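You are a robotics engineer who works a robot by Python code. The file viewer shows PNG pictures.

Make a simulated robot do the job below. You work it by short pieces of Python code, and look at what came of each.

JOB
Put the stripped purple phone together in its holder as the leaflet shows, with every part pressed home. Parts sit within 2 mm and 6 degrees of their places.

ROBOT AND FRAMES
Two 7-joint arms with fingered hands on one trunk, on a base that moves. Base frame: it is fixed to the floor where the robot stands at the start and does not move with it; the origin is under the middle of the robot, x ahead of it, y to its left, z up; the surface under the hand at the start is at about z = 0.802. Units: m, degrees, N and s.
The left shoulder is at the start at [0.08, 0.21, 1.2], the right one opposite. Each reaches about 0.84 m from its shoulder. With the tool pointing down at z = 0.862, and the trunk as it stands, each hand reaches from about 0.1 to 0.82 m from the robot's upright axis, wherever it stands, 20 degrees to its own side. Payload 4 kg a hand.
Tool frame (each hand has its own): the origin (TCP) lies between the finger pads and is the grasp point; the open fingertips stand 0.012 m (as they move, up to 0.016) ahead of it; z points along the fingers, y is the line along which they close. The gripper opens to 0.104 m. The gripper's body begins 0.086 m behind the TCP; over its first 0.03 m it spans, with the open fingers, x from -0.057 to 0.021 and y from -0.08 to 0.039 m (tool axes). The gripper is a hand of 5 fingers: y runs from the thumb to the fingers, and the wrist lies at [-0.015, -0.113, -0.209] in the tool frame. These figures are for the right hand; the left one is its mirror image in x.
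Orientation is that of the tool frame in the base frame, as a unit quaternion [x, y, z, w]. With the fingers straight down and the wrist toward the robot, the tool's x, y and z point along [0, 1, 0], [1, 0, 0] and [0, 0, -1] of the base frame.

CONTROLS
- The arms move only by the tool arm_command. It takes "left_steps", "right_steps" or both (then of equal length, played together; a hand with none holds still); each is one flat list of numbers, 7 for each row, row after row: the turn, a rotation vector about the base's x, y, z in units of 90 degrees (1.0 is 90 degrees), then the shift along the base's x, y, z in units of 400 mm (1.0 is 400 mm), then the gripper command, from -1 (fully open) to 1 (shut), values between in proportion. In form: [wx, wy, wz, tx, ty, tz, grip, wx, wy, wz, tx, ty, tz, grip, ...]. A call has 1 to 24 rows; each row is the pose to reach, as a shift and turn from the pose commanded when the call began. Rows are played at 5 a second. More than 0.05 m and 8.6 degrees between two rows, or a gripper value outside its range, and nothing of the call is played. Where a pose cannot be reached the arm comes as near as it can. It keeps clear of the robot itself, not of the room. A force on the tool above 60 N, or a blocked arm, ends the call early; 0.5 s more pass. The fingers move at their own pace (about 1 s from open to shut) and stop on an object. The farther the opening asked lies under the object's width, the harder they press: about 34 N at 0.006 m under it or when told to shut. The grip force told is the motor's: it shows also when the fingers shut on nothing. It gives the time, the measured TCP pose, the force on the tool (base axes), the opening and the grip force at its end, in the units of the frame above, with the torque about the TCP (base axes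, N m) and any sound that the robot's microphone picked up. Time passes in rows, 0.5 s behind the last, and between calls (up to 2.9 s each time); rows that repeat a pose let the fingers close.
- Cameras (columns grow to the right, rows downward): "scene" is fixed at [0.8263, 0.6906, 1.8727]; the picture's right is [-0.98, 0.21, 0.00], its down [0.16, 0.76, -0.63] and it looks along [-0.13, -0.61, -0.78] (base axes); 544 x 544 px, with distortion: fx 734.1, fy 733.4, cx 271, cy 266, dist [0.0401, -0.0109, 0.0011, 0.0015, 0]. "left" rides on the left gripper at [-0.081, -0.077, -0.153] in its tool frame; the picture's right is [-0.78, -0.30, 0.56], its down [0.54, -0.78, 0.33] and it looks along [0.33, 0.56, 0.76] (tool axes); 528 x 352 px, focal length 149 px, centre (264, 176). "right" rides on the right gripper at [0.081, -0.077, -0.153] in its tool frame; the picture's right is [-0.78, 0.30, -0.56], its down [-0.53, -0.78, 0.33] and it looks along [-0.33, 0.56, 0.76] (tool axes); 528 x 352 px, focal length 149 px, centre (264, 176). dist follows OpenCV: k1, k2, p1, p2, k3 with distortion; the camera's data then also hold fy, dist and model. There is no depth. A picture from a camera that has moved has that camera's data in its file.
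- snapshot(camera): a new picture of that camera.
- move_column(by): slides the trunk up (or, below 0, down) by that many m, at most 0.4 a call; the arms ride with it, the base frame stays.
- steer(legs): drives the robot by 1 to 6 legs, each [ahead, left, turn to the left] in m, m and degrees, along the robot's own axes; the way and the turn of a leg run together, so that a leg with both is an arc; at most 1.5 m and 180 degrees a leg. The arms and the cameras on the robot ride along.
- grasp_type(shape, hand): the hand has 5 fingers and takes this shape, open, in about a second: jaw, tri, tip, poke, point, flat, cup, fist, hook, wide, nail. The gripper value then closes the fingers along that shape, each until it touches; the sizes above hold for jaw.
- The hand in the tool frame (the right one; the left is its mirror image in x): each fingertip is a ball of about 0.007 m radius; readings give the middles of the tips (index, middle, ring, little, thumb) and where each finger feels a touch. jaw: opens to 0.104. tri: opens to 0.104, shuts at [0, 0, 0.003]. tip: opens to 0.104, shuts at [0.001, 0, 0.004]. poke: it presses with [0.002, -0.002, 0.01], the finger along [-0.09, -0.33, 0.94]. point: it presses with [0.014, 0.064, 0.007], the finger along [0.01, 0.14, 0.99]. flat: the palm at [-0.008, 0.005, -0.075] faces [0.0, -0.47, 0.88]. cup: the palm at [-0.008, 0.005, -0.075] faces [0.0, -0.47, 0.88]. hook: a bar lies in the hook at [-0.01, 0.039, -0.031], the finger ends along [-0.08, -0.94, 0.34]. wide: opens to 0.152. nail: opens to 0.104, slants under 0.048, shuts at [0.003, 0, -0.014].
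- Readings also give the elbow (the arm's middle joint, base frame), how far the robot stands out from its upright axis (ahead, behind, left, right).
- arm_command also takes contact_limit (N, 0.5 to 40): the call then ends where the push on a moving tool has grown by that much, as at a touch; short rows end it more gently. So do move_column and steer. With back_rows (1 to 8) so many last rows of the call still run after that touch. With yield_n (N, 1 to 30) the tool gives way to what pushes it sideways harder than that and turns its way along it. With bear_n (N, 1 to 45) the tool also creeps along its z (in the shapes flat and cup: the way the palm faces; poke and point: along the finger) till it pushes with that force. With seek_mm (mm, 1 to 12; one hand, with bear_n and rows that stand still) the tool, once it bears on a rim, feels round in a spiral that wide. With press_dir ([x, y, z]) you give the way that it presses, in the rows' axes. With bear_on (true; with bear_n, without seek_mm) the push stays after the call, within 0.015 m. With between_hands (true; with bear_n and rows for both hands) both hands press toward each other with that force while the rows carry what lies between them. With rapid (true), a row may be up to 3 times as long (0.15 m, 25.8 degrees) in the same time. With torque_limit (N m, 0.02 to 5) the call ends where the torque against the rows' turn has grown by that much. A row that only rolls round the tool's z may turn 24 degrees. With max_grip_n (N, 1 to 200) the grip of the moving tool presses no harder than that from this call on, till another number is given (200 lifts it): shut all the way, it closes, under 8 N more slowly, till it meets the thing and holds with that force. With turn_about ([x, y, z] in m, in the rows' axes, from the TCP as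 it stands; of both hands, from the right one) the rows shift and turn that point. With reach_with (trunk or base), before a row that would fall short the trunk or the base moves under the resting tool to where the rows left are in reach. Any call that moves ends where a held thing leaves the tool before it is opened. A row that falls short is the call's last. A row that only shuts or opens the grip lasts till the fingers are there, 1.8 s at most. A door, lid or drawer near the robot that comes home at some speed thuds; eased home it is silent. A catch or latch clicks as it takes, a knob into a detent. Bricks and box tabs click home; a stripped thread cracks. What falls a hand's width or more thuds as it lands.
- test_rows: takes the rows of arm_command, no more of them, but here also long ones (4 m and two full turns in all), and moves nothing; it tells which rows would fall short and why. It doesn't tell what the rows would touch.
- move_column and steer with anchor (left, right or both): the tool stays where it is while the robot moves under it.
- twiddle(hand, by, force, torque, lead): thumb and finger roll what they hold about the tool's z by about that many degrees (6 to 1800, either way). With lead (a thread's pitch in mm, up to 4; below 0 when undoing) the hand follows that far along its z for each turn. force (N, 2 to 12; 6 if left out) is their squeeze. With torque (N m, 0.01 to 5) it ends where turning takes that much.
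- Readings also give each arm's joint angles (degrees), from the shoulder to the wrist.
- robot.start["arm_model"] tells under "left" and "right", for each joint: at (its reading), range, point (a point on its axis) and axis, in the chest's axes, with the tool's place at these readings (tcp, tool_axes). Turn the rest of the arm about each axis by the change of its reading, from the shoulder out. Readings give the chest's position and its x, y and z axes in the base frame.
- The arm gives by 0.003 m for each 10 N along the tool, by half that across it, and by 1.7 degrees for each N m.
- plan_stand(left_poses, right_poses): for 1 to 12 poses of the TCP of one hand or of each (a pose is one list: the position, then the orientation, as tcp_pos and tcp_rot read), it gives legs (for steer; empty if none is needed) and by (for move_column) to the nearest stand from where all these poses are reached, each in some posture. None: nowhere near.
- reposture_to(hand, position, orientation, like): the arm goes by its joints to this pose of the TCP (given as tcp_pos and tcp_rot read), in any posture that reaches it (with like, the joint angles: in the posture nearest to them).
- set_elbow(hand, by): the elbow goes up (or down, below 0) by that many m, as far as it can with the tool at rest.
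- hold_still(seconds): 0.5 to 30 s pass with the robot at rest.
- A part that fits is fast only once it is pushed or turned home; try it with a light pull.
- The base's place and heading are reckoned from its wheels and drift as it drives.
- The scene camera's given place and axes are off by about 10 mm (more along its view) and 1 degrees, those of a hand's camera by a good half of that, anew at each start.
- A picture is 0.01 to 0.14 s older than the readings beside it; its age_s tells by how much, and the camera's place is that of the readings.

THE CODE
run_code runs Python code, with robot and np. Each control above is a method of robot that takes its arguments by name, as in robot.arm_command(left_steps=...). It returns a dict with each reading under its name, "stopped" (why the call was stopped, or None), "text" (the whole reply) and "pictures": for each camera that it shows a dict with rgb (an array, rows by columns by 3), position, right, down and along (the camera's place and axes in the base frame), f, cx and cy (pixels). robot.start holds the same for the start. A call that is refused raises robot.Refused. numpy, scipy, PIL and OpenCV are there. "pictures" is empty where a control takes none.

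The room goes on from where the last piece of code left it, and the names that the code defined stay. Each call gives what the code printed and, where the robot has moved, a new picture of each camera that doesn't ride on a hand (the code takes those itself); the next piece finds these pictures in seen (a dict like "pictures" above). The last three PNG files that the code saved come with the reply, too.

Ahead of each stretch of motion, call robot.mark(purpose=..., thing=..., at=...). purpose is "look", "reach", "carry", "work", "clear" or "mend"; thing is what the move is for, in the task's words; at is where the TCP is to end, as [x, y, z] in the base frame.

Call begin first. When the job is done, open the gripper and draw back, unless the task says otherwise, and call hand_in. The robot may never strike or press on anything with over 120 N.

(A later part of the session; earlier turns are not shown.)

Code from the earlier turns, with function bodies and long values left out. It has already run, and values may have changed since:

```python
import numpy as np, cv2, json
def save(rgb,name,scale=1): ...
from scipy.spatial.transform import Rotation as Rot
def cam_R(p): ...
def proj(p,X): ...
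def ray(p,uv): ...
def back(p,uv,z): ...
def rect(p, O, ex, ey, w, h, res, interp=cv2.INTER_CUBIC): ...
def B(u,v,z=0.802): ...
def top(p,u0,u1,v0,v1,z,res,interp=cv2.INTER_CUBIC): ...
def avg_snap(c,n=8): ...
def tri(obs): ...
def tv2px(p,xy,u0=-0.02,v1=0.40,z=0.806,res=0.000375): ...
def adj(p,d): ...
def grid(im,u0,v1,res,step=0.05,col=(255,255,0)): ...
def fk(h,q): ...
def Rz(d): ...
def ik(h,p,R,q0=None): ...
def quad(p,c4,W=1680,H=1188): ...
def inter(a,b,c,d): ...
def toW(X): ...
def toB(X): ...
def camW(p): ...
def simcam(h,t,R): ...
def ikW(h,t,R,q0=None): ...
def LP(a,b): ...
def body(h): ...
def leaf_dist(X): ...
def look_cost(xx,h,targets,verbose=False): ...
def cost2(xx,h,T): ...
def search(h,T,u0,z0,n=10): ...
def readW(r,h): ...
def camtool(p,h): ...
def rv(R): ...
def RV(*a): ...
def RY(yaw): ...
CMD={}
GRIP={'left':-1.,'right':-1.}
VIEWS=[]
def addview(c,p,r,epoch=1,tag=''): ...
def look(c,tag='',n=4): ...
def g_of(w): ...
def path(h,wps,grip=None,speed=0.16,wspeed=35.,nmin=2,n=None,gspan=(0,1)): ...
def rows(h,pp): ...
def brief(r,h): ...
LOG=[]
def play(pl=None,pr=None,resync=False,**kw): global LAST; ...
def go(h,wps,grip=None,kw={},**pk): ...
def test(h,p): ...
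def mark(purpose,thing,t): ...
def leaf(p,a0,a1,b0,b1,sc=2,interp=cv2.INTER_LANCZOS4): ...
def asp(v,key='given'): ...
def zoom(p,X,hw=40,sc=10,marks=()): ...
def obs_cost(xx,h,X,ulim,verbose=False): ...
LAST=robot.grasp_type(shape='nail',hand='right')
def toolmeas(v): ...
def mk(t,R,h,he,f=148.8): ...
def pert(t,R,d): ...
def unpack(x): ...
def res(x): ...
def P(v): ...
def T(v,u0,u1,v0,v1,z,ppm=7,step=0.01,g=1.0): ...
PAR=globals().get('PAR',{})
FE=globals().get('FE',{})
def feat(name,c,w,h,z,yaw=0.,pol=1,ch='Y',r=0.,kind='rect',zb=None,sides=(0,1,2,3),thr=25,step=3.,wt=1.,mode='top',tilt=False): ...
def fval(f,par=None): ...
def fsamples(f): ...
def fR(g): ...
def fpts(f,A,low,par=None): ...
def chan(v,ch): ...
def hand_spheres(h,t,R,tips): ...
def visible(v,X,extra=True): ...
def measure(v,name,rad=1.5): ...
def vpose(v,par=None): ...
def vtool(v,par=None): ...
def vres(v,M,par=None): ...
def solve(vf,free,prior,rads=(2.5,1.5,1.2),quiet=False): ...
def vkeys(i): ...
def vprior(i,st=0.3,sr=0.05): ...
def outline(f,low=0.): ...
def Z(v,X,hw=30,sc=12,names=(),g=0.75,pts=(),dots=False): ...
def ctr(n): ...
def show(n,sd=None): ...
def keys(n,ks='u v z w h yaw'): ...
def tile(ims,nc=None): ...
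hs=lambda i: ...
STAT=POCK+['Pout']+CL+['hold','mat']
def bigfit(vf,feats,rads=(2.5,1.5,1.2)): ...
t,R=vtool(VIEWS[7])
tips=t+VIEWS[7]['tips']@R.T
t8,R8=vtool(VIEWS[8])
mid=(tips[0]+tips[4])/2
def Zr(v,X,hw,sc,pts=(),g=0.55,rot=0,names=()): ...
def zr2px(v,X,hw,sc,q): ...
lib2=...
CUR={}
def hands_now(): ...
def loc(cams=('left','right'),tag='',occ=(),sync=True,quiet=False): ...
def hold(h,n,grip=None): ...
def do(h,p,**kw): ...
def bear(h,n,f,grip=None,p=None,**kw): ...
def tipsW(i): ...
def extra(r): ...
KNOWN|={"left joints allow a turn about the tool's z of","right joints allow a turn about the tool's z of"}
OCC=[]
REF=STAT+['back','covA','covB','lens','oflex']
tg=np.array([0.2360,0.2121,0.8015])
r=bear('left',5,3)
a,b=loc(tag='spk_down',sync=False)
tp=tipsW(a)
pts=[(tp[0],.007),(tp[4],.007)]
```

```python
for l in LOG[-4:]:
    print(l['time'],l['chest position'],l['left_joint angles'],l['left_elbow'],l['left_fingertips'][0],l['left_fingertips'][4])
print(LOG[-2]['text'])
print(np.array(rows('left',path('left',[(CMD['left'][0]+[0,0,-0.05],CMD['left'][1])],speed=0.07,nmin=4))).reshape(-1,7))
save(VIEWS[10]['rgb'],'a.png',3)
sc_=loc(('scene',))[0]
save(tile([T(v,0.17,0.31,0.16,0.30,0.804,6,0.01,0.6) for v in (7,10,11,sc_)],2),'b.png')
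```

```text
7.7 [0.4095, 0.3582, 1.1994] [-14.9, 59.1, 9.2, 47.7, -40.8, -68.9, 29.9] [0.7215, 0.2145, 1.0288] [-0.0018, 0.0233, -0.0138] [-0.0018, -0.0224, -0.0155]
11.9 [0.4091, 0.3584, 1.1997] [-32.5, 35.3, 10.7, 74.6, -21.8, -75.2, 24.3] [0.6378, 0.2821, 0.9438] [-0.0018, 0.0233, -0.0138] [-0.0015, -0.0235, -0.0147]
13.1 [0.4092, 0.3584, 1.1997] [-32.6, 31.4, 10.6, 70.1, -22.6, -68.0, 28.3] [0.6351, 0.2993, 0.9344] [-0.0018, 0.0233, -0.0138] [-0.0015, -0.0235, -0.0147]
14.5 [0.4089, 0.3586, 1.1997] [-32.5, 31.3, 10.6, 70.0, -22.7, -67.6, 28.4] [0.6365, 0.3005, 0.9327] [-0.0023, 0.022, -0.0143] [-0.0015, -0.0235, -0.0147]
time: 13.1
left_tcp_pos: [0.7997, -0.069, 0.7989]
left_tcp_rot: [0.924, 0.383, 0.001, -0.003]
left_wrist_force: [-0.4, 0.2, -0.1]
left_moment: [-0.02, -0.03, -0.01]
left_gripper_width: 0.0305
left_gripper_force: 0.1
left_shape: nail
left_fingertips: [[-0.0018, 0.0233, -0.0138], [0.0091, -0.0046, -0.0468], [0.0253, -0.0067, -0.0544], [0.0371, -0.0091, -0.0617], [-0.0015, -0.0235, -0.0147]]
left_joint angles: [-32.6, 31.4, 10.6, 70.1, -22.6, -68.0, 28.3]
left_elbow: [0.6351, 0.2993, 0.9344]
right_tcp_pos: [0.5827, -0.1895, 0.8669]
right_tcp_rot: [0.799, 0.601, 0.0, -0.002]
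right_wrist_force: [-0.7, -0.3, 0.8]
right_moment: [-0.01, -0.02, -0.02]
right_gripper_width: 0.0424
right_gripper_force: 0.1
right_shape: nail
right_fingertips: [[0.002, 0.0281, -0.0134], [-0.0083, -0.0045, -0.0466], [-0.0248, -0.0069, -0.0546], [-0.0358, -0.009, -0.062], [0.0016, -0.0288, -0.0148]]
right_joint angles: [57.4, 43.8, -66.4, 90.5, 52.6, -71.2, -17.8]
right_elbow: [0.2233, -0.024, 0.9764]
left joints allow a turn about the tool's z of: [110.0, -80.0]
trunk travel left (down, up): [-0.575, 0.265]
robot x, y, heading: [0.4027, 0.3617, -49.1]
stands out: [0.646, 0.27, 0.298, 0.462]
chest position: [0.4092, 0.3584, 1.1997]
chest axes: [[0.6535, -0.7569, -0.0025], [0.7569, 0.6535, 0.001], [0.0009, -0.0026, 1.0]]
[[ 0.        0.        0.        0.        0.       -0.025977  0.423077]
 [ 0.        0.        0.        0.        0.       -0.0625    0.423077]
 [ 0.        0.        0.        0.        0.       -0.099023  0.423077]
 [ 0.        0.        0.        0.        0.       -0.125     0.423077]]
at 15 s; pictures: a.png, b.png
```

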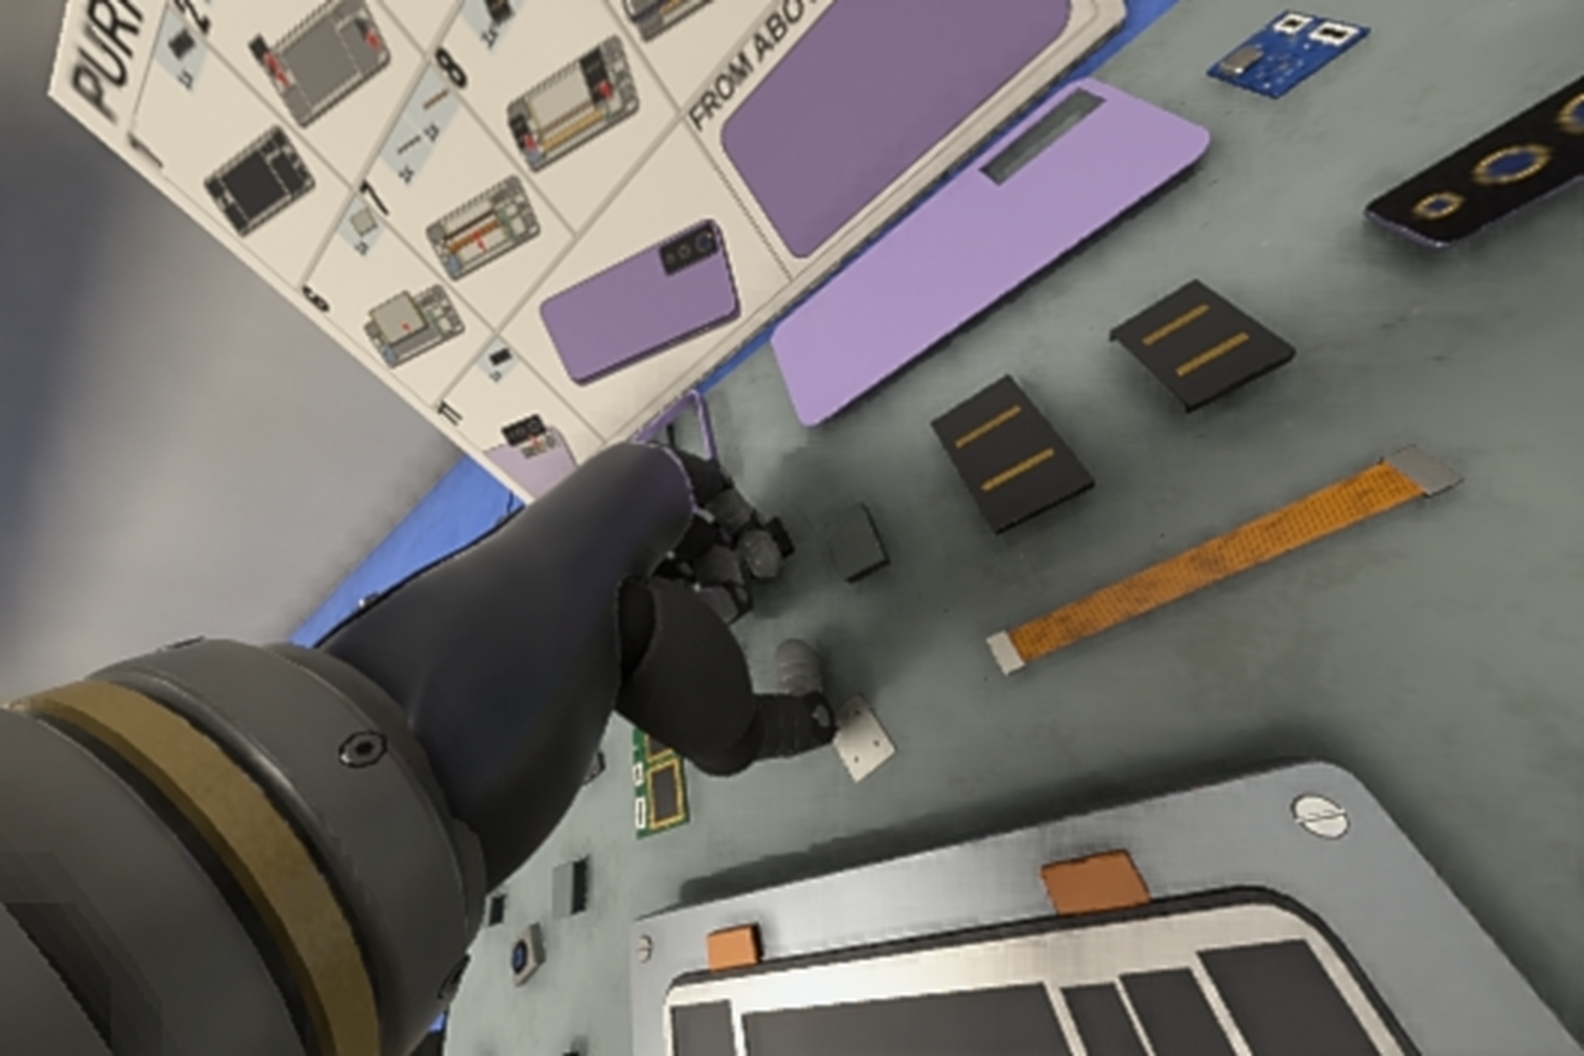

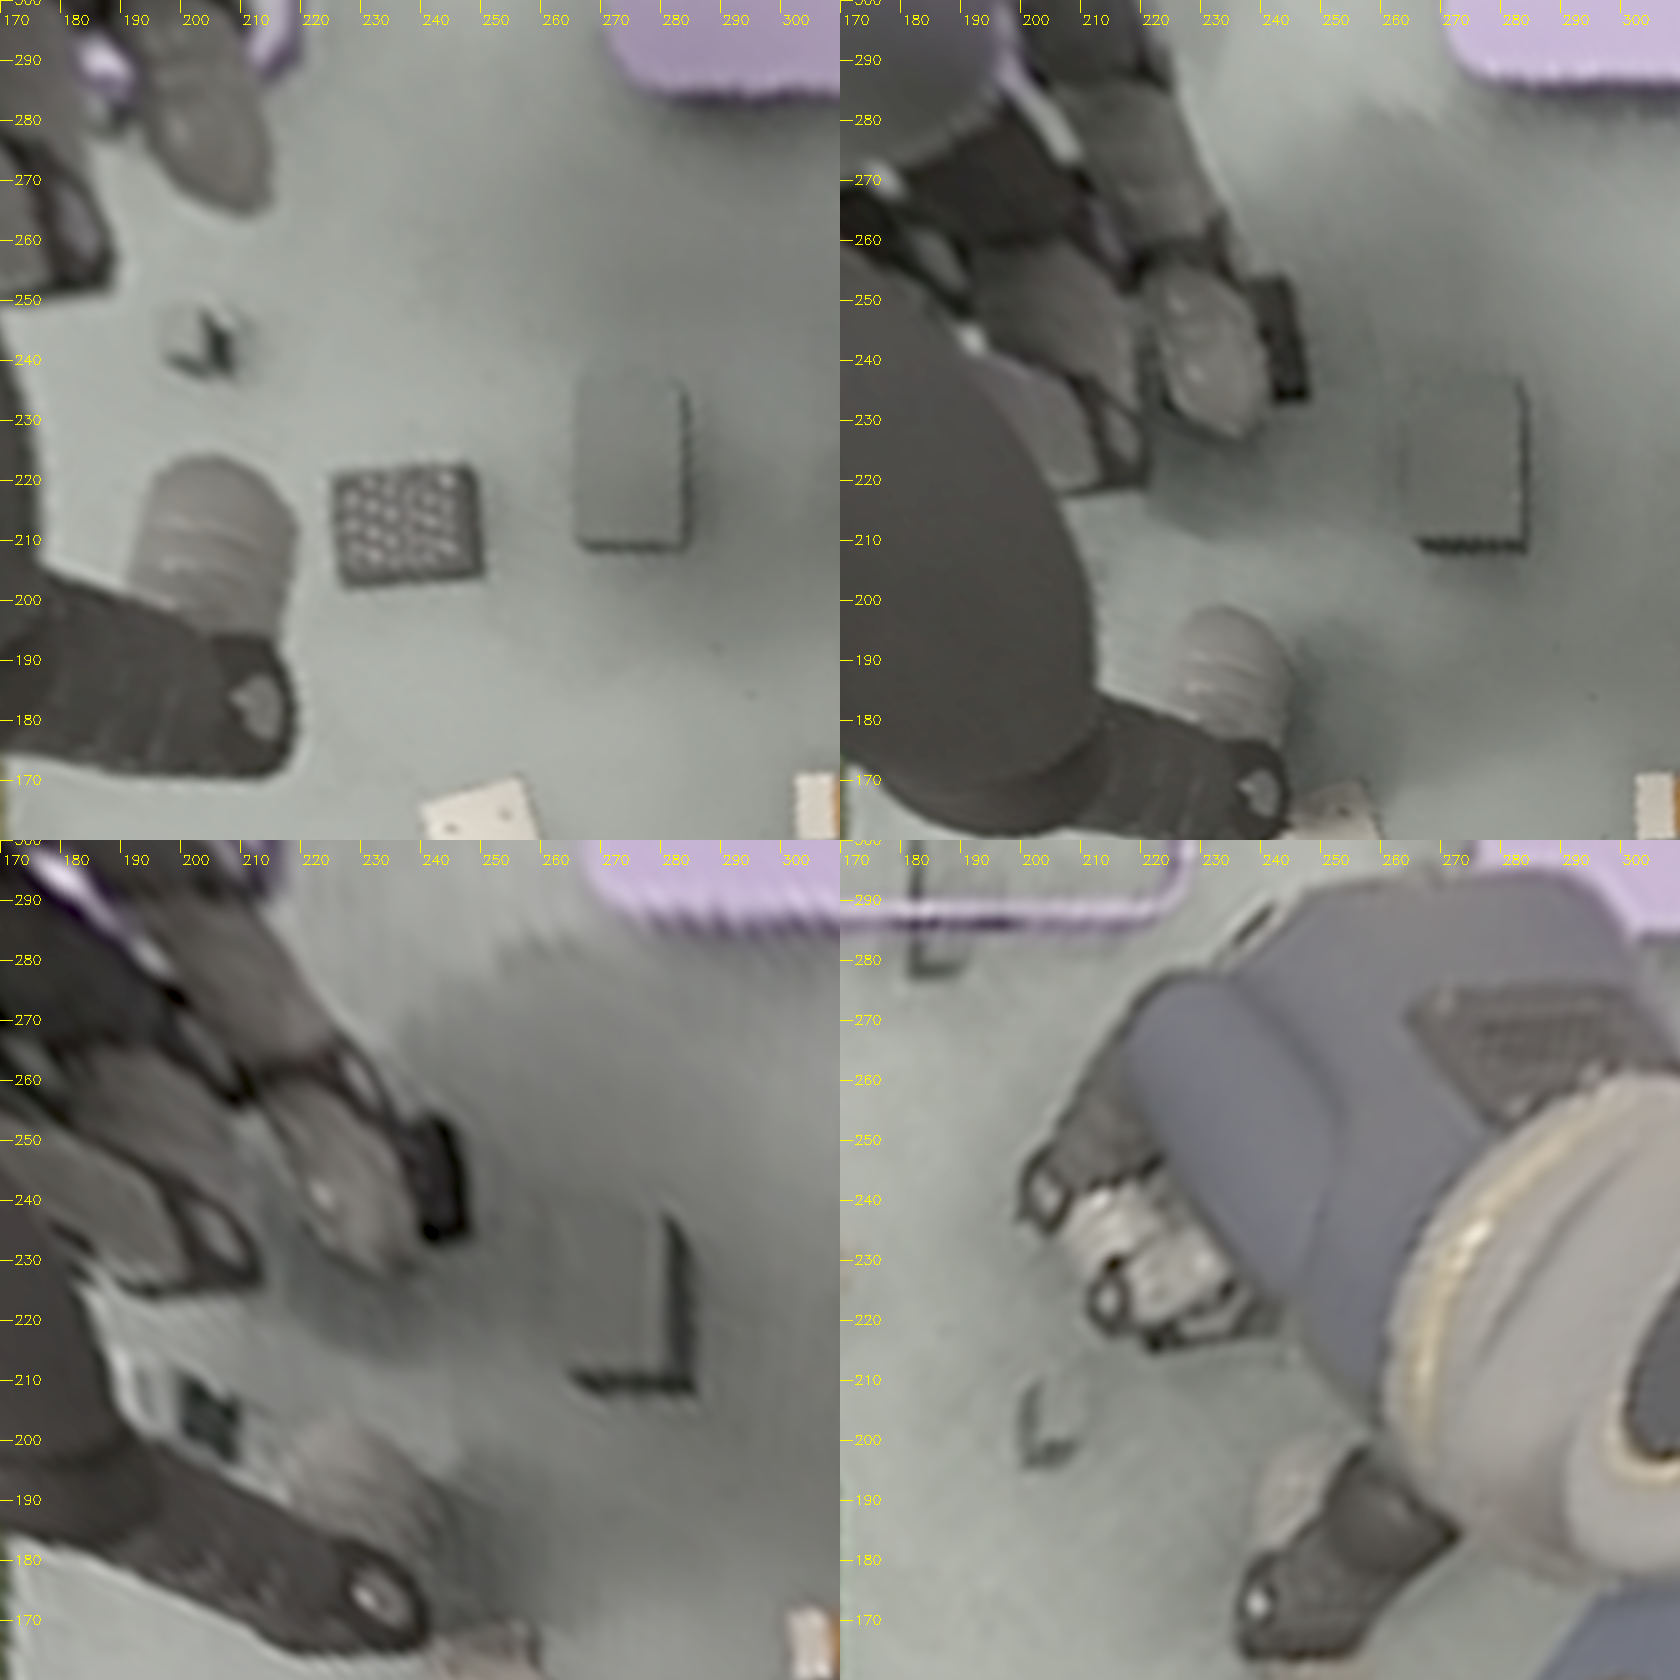

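```python
t,R=vtool(VIEWS[10]); CMD['left']=(t-[0,0,0.001],R)
tg=np.array([0.2335,0.243,0.812])
mark('mend','the loudspeaker',tg)
go('left',[(t+[0,0.001,0.011],R),(tg,RY(7))],speed=0.05)
a,b=loc(tag='spk_hover2')
PAR.update({'spk.u':235.,'spk.v':243.,'spk.yaw':8.,'spk.w':24.,'spk.h':19.,'spk.t':3.2})
sd=solve({a:['spk'],b:['spk']},keys('spk','u v yaw'),{},(3,2,1.2)); show('spk',sd)
tp=tipsW(a); pts=[(tp[0],.007),(tp[4],.007)]
save(tile([Zr(a,ctr('spk'),40,11,pts,names=['spk']),Zr(b,ctr('spk'),40,11,pts,names=['spk'])]),'a.png')
```

```text
[16.0] left read [233.3 242.8 810. ] [-0.5  0.1  7. ] cmd [233.5 243.  812. ] [ 0. -0.  7.] F [-0.3 -0.2 -0.5] w 0.0305 gf 0.0 stopped None {}
view 13 left: tool [233.78 242.98 810.66] [-0.48 -0.01  6.88] minus cmd [ 0.28 -0.02 -1.34] d [-0.02 -0.07  0.51  0.01 -0.07 -0.  ] n 167 res 0.13
view 14 right: tool [479.14 159.94 867.31] [-0.25  0.17 32.95] minus cmd [-0.1   0.35 -0.04] d [-0.16  0.43  0.19 -0.01  0.01  0.  ] n 637 res 0.07
fit {13: (19, 0.12), 14: (23, 0.08)}
spk u=235.25±0.13 v=242.37±0.13 w=24.00 h=19.00 z=805.59 yaw=4.40±0.85 t=3.20
at 16 s; pictures: scene, a.png
```

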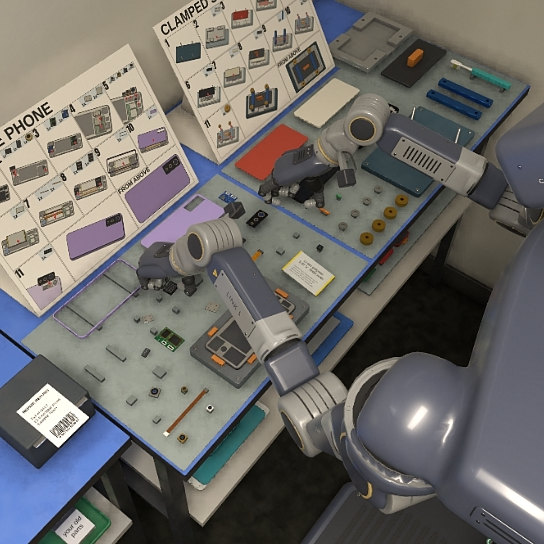

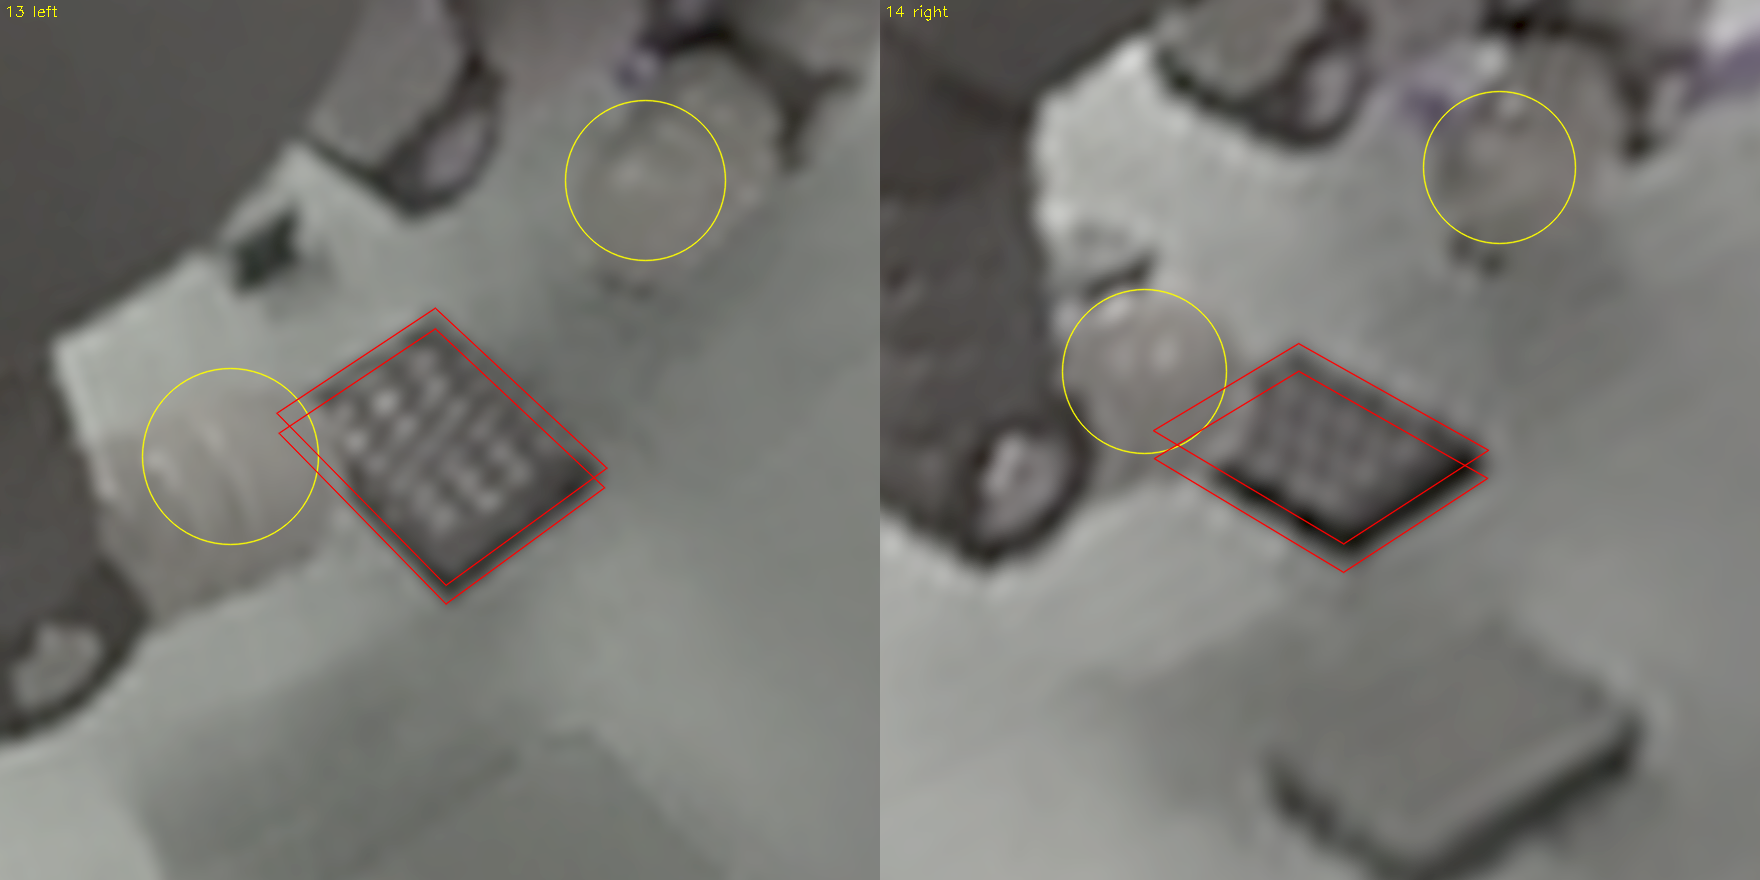

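```python
tg=np.array([0.2332,0.2425,0.8005])
mark('reach','the loudspeaker',[tg[0],tg[1],0.795])
p=path('left',[(tg,RY(4.4))],n=3); p+=[p[-1]]*5
r=bear('left',0,3,p=p); extra(r); print(r['left_fingertips'])
a,b=loc(tag='spk_down',sync=False)
tp=tipsW(a); pts=[(tp[0],.007),(tp[4],.007)]
save(tile([Zr(a,ctr('spk'),40,11,pts,names=['spk']),Zr(b,ctr('spk'),40,11,pts,names=['spk'])]),'a.png')
```

```text
[17.9] left read [233.3 241.9 795.4] [ 0.1 -0.   4.6] cmd [233.2 242.5 800.5] [ 0.  -0.   4.4] F [-0.1  2.1  2.9] w 0.0302 gf 0.0 stopped None {'left_mean force': [0.21, -0.37, 1.68], 'left_touch': [[-0.0056, 0.0181, -0.0078], None, None, None, None], 'right_mean force': [-0.03, 0.28, -0.28]}
   left_mean force: [0.21, -0.37, 1.68] | left_touch: [[-0.0056, 0.0181, -0.0078], -, -, -, -] | right_mean force: [-0.03, 0.28, -0.28]
[[-0.002, 0.0224, -0.014], [0.0091, -0.0046, -0.0468], [0.0253, -0.0067, -0.0544], [0.0371, -0.0091, -0.0617], [-0.0015, -0.0235, -0.0147]]
view 15 left: tool [233.26 242.73 795.28] [ 0.22 -0.1   4.56] minus cmd [0.06 0.23 0.75] d [-1.21 -0.03  0.16  0.13 -0.06 -0.  ] n 123 res 0.1
view 16 right: tool [479.08 159.71 867.37] [-0.23  0.17 32.95] minus cmd [-0.06 -0.23  0.06] d [-0.22  0.34  0.24 -0.    0.02 -0.  ] n 637 res 0.06
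at 18 s; pictures: scene, a.png
```

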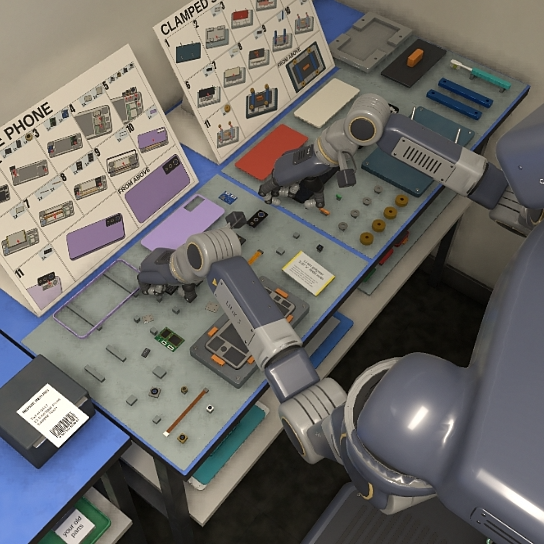

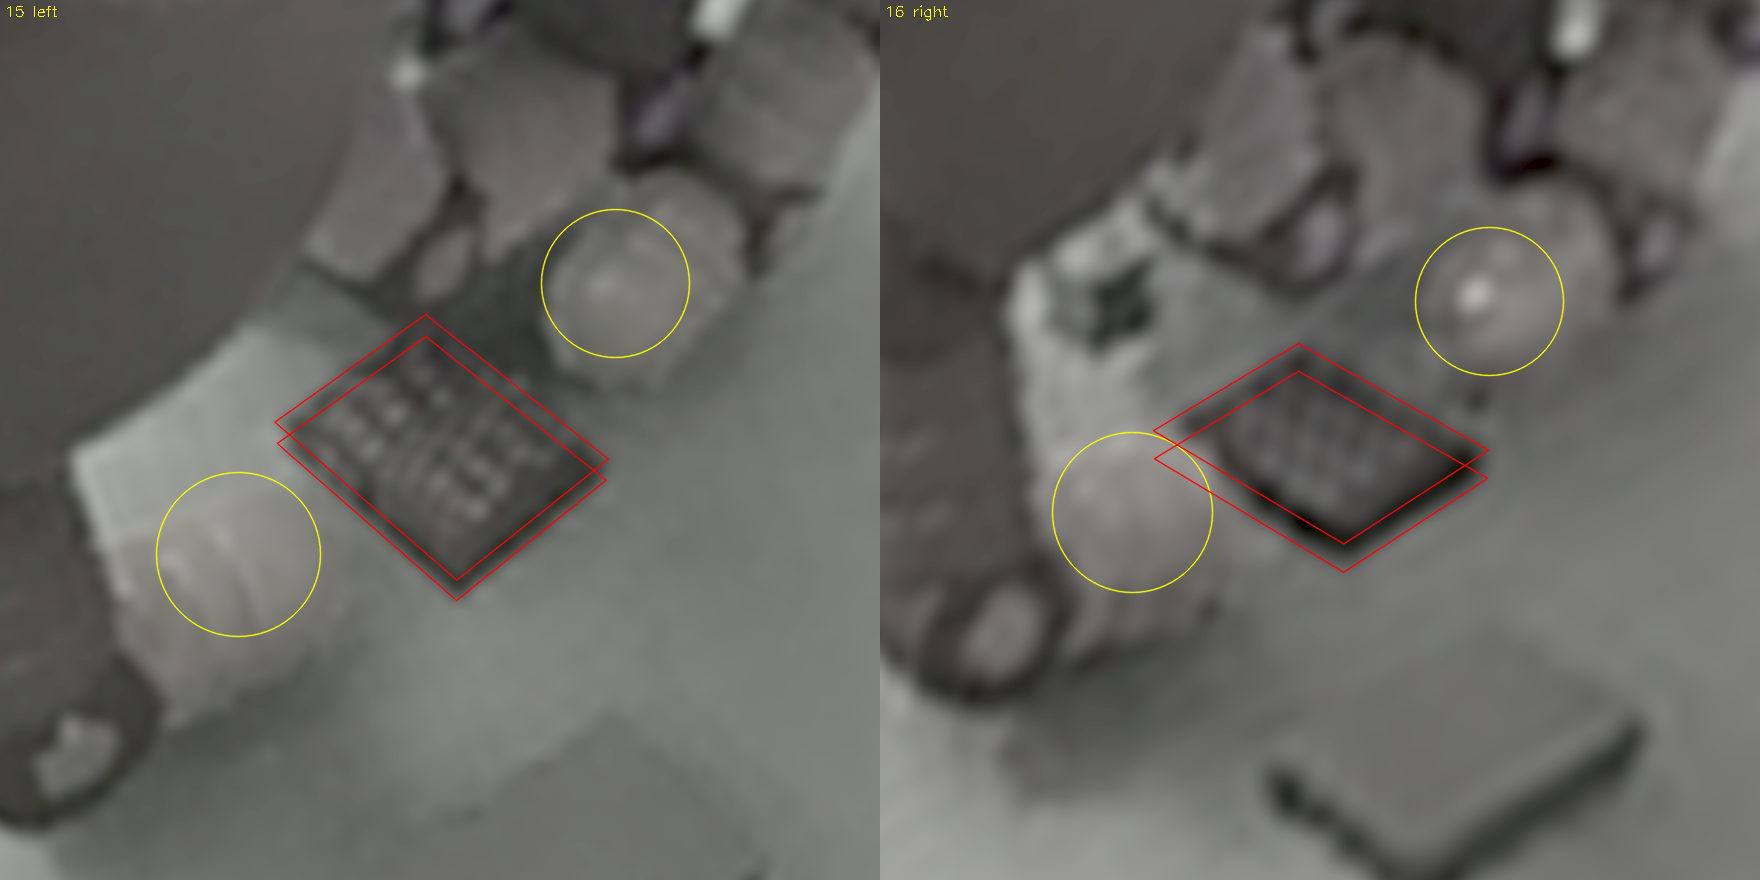

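```python
mark('reach','the loudspeaker',CMD['left'][0])
r=bear('left',2,3,grip=1.0,max_grip_n=5); print(r['left_fingertips'])
a,b=loc(tag='spk_shut',sync=False)
FE['spkH']=None
def clone(src,name,**kw):
    f=dict(FE[src]); f['name']=name; f['k']={}
    for k,v in fval(FE[src]).items(): PAR[name+'.'+k]=v; f['k'][k]=name+'.'+k
    if f['kind']=='circ': f['k']['h']=f['k']['w']
    f.update(kw); FE[name]=f; return f
clone('spk','spkH')
sd=solve({a:['spkH'],b:['spkH']},keys('spkH','u v z yaw'),{},(2.5,1.5,1.2)); show('spkH',sd)
tp=tipsW(a); pts=[(tp[0],.007),(tp[4],.007)]
ims=[Zr(a,ctr('spk'),30,14,pts,names=['spkH']),Zr(b,ctr('spk'),30,14,pts,names=['spkH'])]
t=CMD['left'][0].copy()
mark('carry','the loudspeaker',t+[0,0,0.032])
r=do('left',[(t+[0,0,0.008*k],CMD['left'][1],1.0) for k in (1,2,3,4)]); print(r['left_fingertips'])
a2,b2=loc(tag='spk_lift')
def carry_to(n,i,j):
    """move feature n rigidly with the tool from view i to view j (or to a pose)"""
    t1,R1=vtool(VIEWS[i]) if isinstance(i,int) else i; t2,R2=vtool(VIEWS[j]) if isinstance(j,int) else j
    g=fval(FE[n]); c=t2+R2@R1.T@(ctr(n)-t1); Rn=R2@R1.T@fR(g); yaw=np.degrees(np.arctan2(Rn[1,0],Rn[0,0])); w=np.degrees(Rot.from_matrix(Rz(-yaw)@Rn).as_rotvec())
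    for k,val in zip(('u','v','z','yaw','rx','ry'),(*(c*1000),yaw,w[0],w[1])): PAR[FE[n]['k'][k]]=float(val)
carry_to('spkH',a,a2); show('spkH')
tp=tipsW(a2); pts=[(tp[0],.007),(tp[4],.007)]
ims+=[Zr(a2,ctr('spkH'),30,14,pts,names=['spkH']),Zr(b2,ctr('spkH'),30,14,pts,names=['spkH'])]
save(tile(ims,2),'a.png')
```

```text
[19.0] left read [233.1 243.5 795. ] [ 0.1 -0.   4.6] cmd [233.2 242.5 794.5] [ 0.  -0.   4.4] F [-0.1  0.5  3.3] w 0.0153 gf 5.1 stopped None {'left_mean force': [0.83, -0.81, 3.54], 'left_touch': [[-0.0043, 0.0102, -0.008], None, None, None, [-0.0034, -0.0099, -0.0108]], 'right_mean force': [0.32, -0.1, -0.28]}
[[-0.0032, 0.0136, -0.0142], [0.0091, -0.0046, -0.0468], [0.0253, -0.0067, -0.0544], [0.0371, -0.0091, -0.0617], [-0.0022, -0.0157, -0.0147]]
view 17 left: tool [233.57 243.56 795.65] [ 0.23 -0.13  4.55] minus cmd [0.37 1.06 1.64] d [ 0.16 -0.67  0.98  0.12 -0.1  -0.03] n 123 res 0.1
view 18 right: tool [479.15 159.6  867.49] [-0.22  0.17 32.96] minus cmd [ 0.01 -0.34  0.18] d [-0.19  0.39  0.25  0.01  0.02 -0.  ] n 639 res 0.07
fit {17: (8, 0.09), 18: (13, 0.11)}
spkH u=235.74±0.43 v=240.98±0.52 w=24.00 h=19.00 z=806.04±0.69 yaw=4.17±1.20 t=3.20
[20.2] left read [234.8 242.  824.1] [-0.2  0.1  4.6] cmd [233.2 242.5 826. ] [ 0.  -0.   4.4] F [-0.2 -0.6  0.4] w 0.0141 gf 4.7 stopped None {'left_touch': [[-0.0011, 0.0093, -0.009], None, None, None, [-0.0012, -0.0109, -0.0094]]}
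[[-0.0032, 0.0139, -0.0131], [0.0085, -0.0027, -0.0575], [0.0243, -0.0062, -0.0629], [0.0372, -0.0064, -0.0687], [-0.0033, -0.0163, -0.015]]
view 19 left: tool [233.78 242.3  824.66] [-0.08 -0.02  4.55] minus cmd [ 0.58 -0.2  -1.35] d [-0.93  0.19  0.58  0.06 -0.06  0.04] n 185 res 0.12
view 20 right: tool [479.13 159.78 867.44] [-0.23  0.17 32.96] minus cmd [-0.01 -0.16  0.13] d [-0.23  0.34  0.26  0.01  0.02  0.  ] n 639 res 0.07
spkH u=235.98 v=239.77 w=24.00 h=19.00 z=835.05 yaw=4.17 t=3.20 rx=-0.31 ry=0.12
at 20 s; pictures: scene, a.png
```

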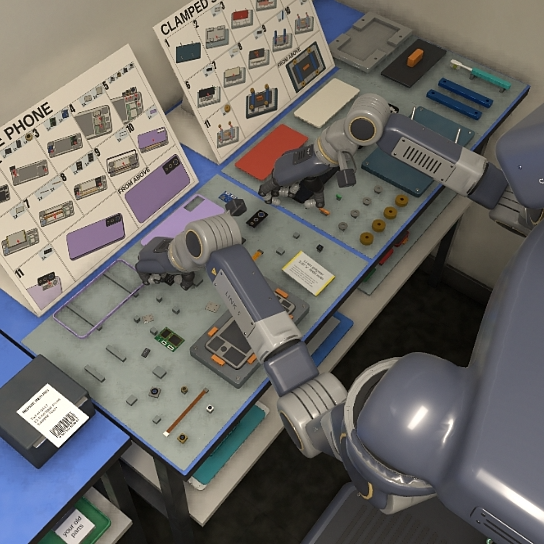

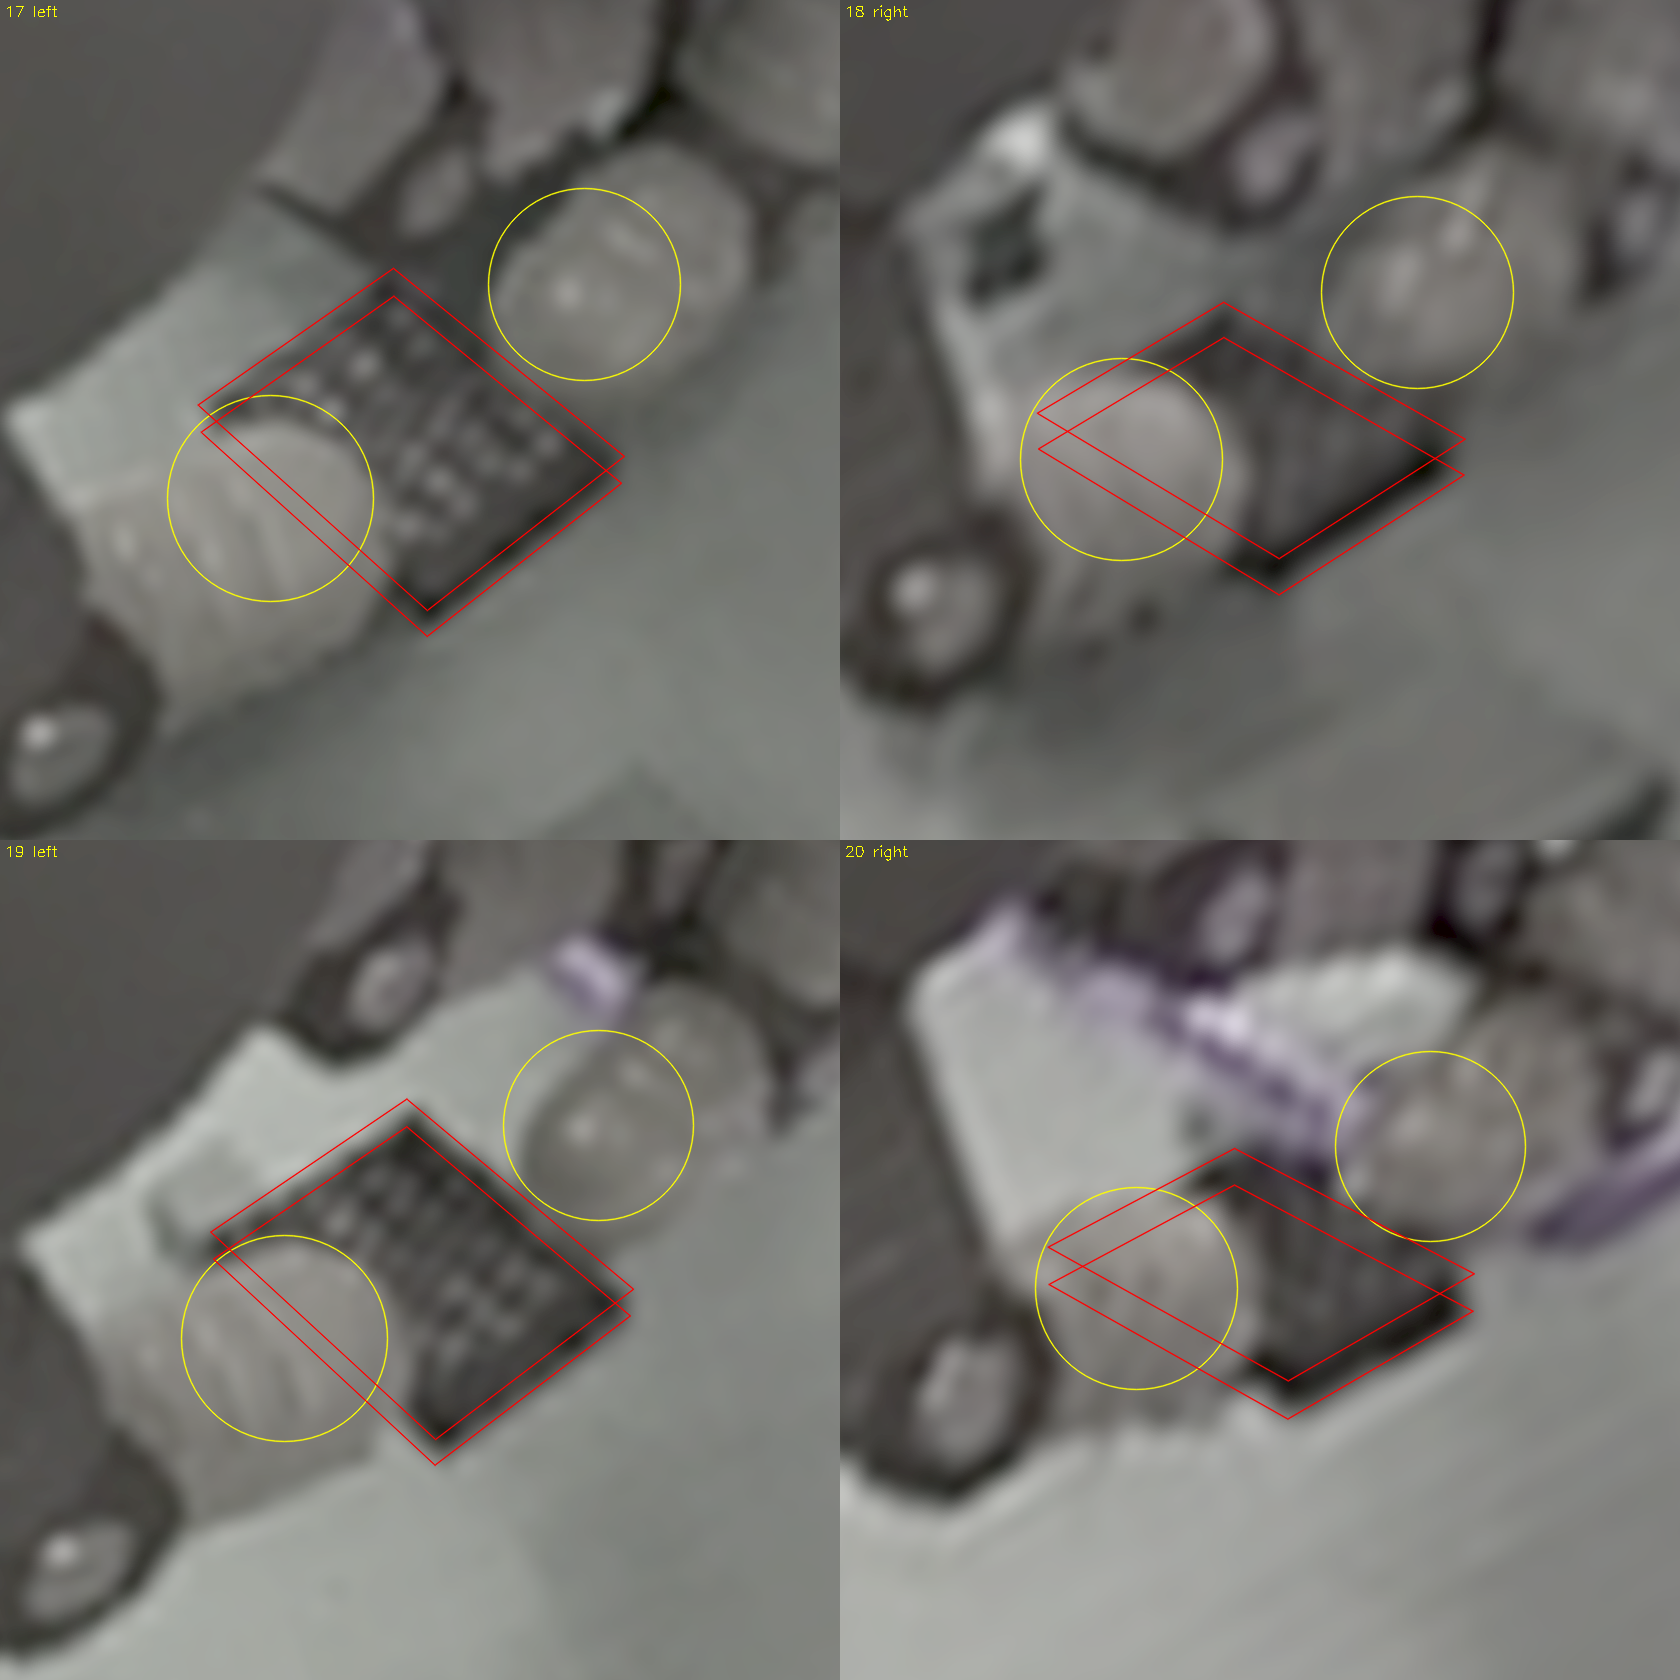

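```python
def hand_spheres(h,t,R,tips):
    s=-1 if h=='left' else 1
    S=[(tips[0]+[0,0,0.0005],.0072),(tips[4]+[0,0.0005,0.0015],.0085),(tips[0]+[0,.009,-.008],.009),(tips[0]+[0,.018,-.02],.012),(tips[0]*.5+[0,.028,-.035],.014),(tips[4]+[0,-.009,-.0],.009),(tips[4]+[0,-.021,-.005],.011),(tips[4]*[1,.8,1]+[0,-.02,-.026],.014),(np.array([0,-.04,-.06]),.02),
       (tips[1],.014),(tips[2],.014),(tips[3],.014),(tips[1]+[0,.02,0],.016),(tips[2]+[0,.02,0],.016),(tips[3]+[0,.015,0],.016),
       (np.array([-.015*s,.01,-.08]),.045),(np.array([-.015*s,-.035,-.11]),.048),(np.array([-.015*s,-.075,-.16]),.05),(np.array([.081*s,-.077,-.153]),.028),(np.array([-.015*s,-.113,-.209]),.065)]
    return t+np.array([a for a,_ in S])@R.T,np.array([b for _,b in S])
OTH2=['back','covA','covB','lens','oflex']
VF={i:STAT+OTH2 for i in (0,4,5,7,8,10,13,15,19,20)}; VF[6]=['mat']
sd=bigfit(VF,STAT+OTH2,(1.5,1.2))
for n in ['Pspk','Pbat','PcL','mat','hold']+OTH2: show(n,sd)
for h in ('left','right'): print(h,[f"{PAR[f'{h}.{k}']:.2f}±{sd[f'{h}.{k}']:.2f}" for k in range(6)],PAR[h+'.bias'])
for i in VF: print(i,np.round([PAR[k] for k in vkeys(i)],2))
for i in (19,20): VIEWS[i]['hands']['left']=(*vtool(VIEWS[19]),VIEWS[19]['tips'])
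sd=solve({19:['spkH'],20:['spkH']},keys('spkH','u v z yaw rx ry'),{'spkH.rx':(0,2),'spkH.ry':(0,2)},(2,1.2)); show('spkH',sd)
CMD['left']=vtool(VIEWS[19]); print(CMD['left'][0])
save(tile([Z(i,ctr('spkH'),25,16,['spkH'],dots=True) for i in (19,20)]),'a.png')
```

```text
fit {0: (752, 0.05), 4: (693, 0.07), 5: (748, 0.06), 7: (414, 0.07), 8: (647, 0.06), 10: (299, 0.06), 13: (167, 0.09), 15: (124, 0.07), 19: (185, 0.08), 20: (643, 0.07), 6: (40, 0.04)}
Pspk u=187.72±0.55 v=94.75±0.54 w=24.62±0.12 h=19.59±0.08 z=823.84±0.70 yaw=-0.01±0.12 t=0.00
Pbat u=244.11±0.53 v=72.24±0.52 w=82.47±0.13 h=58.47±0.09 z=823.84±0.70 yaw=-0.01±0.12 t=0.00
PcL u=322.01±0.54 v=95.18±0.54 w=16.55±0.07 h=16.61±0.07 z=823.84±0.70 yaw=-0.01±0.12 t=0.00
mat u=252.89±0.60 v=182.19±0.54 w=514.54±0.65 h=371.65±0.49 z=801.28±0.70 yaw=0.01±0.12 t=0.00
hold u=252.52±0.54 v=72.22±0.52 w=199.81±0.43 h=107.14±0.21 z=820.42±0.75 yaw=-0.01±0.12 t=0.00
back u=355.46±0.78 v=324.23±1.55 w=164.99±0.56 h=78.61±2.71 z=810.70±0.82 yaw=0.07±0.18 t=0.00
covA u=335.52±0.64 v=221.96±1.43 w=30.16±0.10 h=48.73±2.69 z=813.36±0.73 yaw=0.05±0.16 t=0.00
covB u=390.41±0.65 v=221.90±1.44 w=23.82±0.38 h=34.70±2.70 z=813.52±0.77 yaw=0.12±0.19 t=0.00
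lens u=458.33±0.69 v=222.23±1.46 w=45.34±0.39 h=20.87±2.70 z=811.28±0.75 yaw=0.02±0.26 t=0.00
oflex u=353.50±3.00 v=167.56±0.59 w=90.00±3.00 h=9.05±0.03 z=805.17±0.71 yaw=2.33±0.13 t=0.00
left ['-0.27±0.62', '0.24±0.60', '-0.43±0.74', '-0.05±0.06', '0.01±0.04', '0.30±0.12'] 0.17973815804253077
right ['0.55±0.69', '-5.51±0.74', '-5.86±0.80', '-0.26±0.06', '-0.06±0.06', '-0.33±0.13'] 0.08328086213475888
0 [-8.49  0.16 -1.32  0.06 -0.32 -0.26]
4 [ 0.62  0.26  0.01  0.03  0.01 -0.02]
5 [-0.17 -0.36 -0.01 -0.01 -0.01  0.02]
7 [ 0.42 -0.13 -0.46 -0.1   0.01 -0.03]
8 [ 0.1   0.15  0.03  0.    0.01 -0.01]
10 [-0.31 -0.51  0.27  0.02  0.02  0.01]
13 [ 0.53  0.02  0.11 -0.04 -0.03  0.  ]
15 [-0.68 -0.01 -0.19  0.07  0.01  0.02]
19 [-0.41  0.26  0.19  0.02 -0.04  0.04]
20 [-0.12  0.17  0.07  0.    0.01  0.  ]
6 [-0.13  0.    0.11 -0.    0.02 -0.02]
fit {19: (13, 0.16), 20: (17, 0.23)}
spkH u=236.61±0.35 v=239.96±0.35 w=24.00 h=19.00 z=835.56±0.51 yaw=3.52±1.09 t=3.20 rx=-1.00±1.45 ry=2.42±1.20
[0.23430601 0.2423668  0.82426641]
at 20 s; pictures: a.png
```

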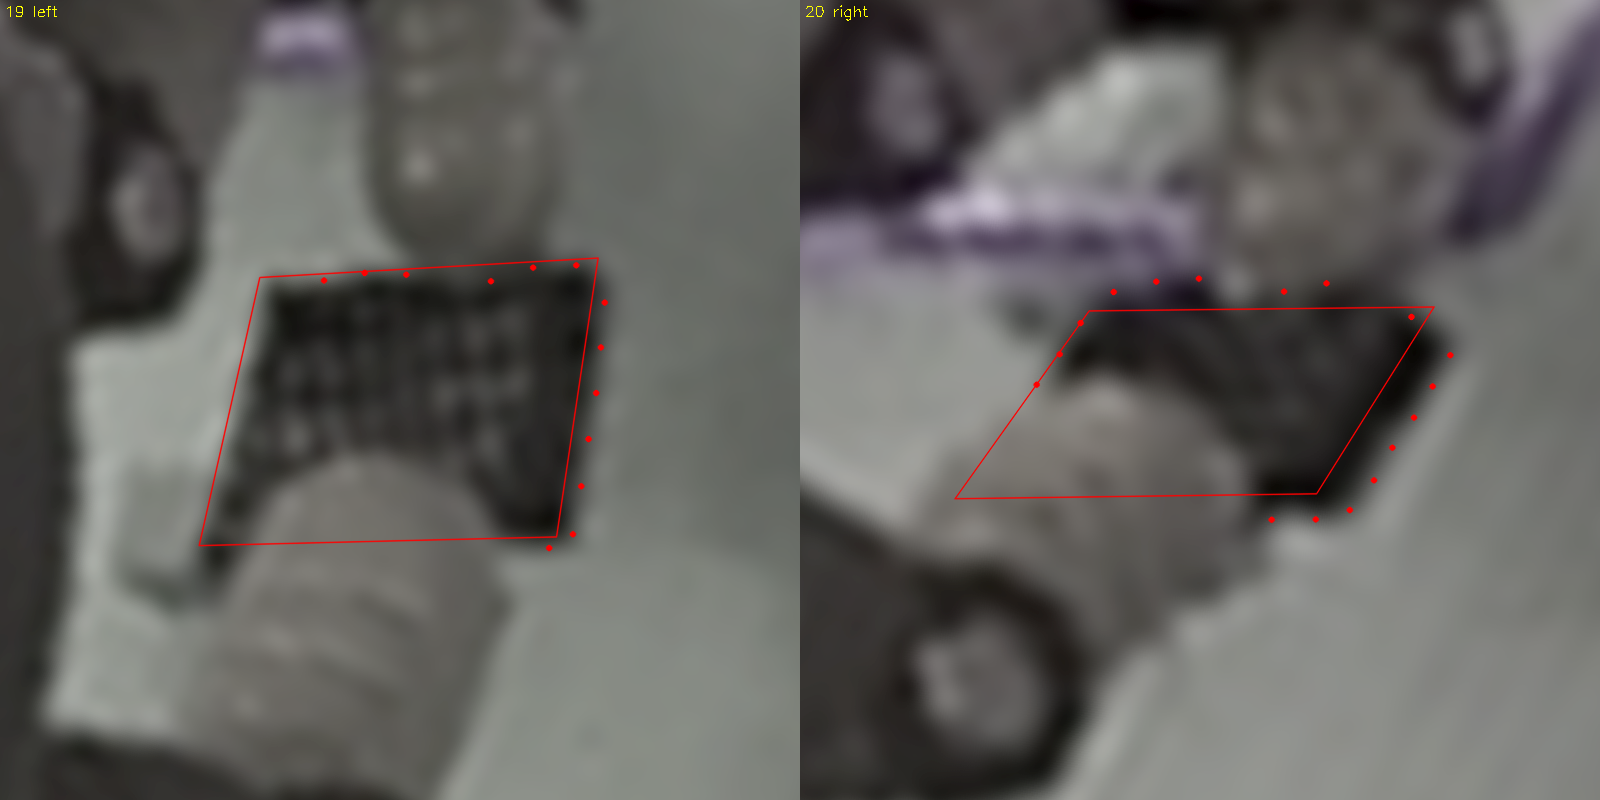

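```python
PAR.update({'spkH.rx':0.,'spkH.ry':0.,'spkH.z':834.6})
sd=solve({19:['spkH']},keys('spkH','u v yaw'),{},(2,1.2)); show('spkH',sd)
GR={}
def grab(h,n,i):
    t,R=vtool(VIEWS[i]); GR[h]=(n,R.T@(ctr(n)-t),R.T@fR(fval(FE[n]))); print('in hand',(GR[h][1]*1000).round(2),'yaw',round(fval(FE[n])['yaw']-rv(R)[2],2))
def setheld(h,pose):
    n,c,Rr=GR[h]; t,R=pose; c=t+R@c; Rn=R@Rr; yaw=np.degrees(np.arctan2(Rn[1,0],Rn[0,0])); w=np.degrees(Rot.from_matrix(Rz(-yaw)@Rn).as_rotvec())
    for k,val in zip(('u','v','z','yaw','rx','ry'),(*(c*1000),yaw,w[0],w[1])): PAR[FE[n]['k'][k]]=float(val)
def toolfor(h,c,yaw=0.,level=False):
    n,cc,Rr=GR[h]; R=Rz(yaw)@Rr.T
    if not level:
        y=R[:,1]; R=RY(np.degrees(np.arctan2(-y[0],y[1])))
    return np.asarray(c)-R@cc,R
grab('left','spkH',19)
c=ctr('Pspk')+[0,0,0.0035+0.008]
t,R=toolfor('left',c); print(t,rv(R))
mark('carry','the loudspeaker',t-[0,0,0.008])
t0=CMD['left'][0]
go('left',[((t0+t)/2+[0,0,0.016],RY(2.5)),(t,R)],speed=0.10)
setheld('left',CMD['left'])
a,b=loc(tag='spk_over',occ=['spkH'])
setheld('left',vtool(VIEWS[a])); show('spkH'); show('Pspk')
save(tile([Z(i,ctr('Pspk'),30,14,['spkH','Pspk']) for i in (a,b)]),'a.png')
save(VIEWS[a]['rgb'],'b.png',3)
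```

```text
fit {19: (13, 0.12)}
spkH u=236.18±0.15 v=240.24±0.18 w=24.00 h=19.00 z=834.60 yaw=2.81±1.08 t=3.20
in hand [ -1.69  -2.29 -10.33] yaw -1.74
[0.18595316 0.09698505 0.82501262] [0.         0.         1.73739531]
[22.2] left read [185.1  96.7 823.8] [ 0.4 -0.2  1.8] cmd [186.  97. 825.] [ 0.  -0.   1.7] F [ 0.  -1.5  1.1] w 0.0141 gf 4.6 stopped None {'left_touch': [[-0.0011, 0.0092, -0.0097], None, None, None, [-0.0003, -0.0094, -0.0083]]}
view 21 left: tool [184.72  96.83 825.7 ] [ 0.61 -0.03  1.71] minus cmd [-1.23 -0.15  0.69] d [-0.57  0.23  1.28  0.15  0.12 -0.01] n 551 res 0.09
view 22 right: tool [478.95 159.44 867.31] [-0.25  0.17 32.96] minus cmd [-0.19 -0.34 -0.13] d [-0.09  0.23 -0.02 -0.02  0.02  0.  ] n 591 res 0.07
spkH u=186.48 v=94.49 w=24.00 h=19.00 z=836.00 yaw=-0.03 t=3.20 rx=0.72 ry=-0.03
Pspk u=187.72 v=94.75 w=24.62 h=19.59 z=823.84 yaw=-0.01 t=0.00
at 22 s; pictures: scene, a.png, b.png
```

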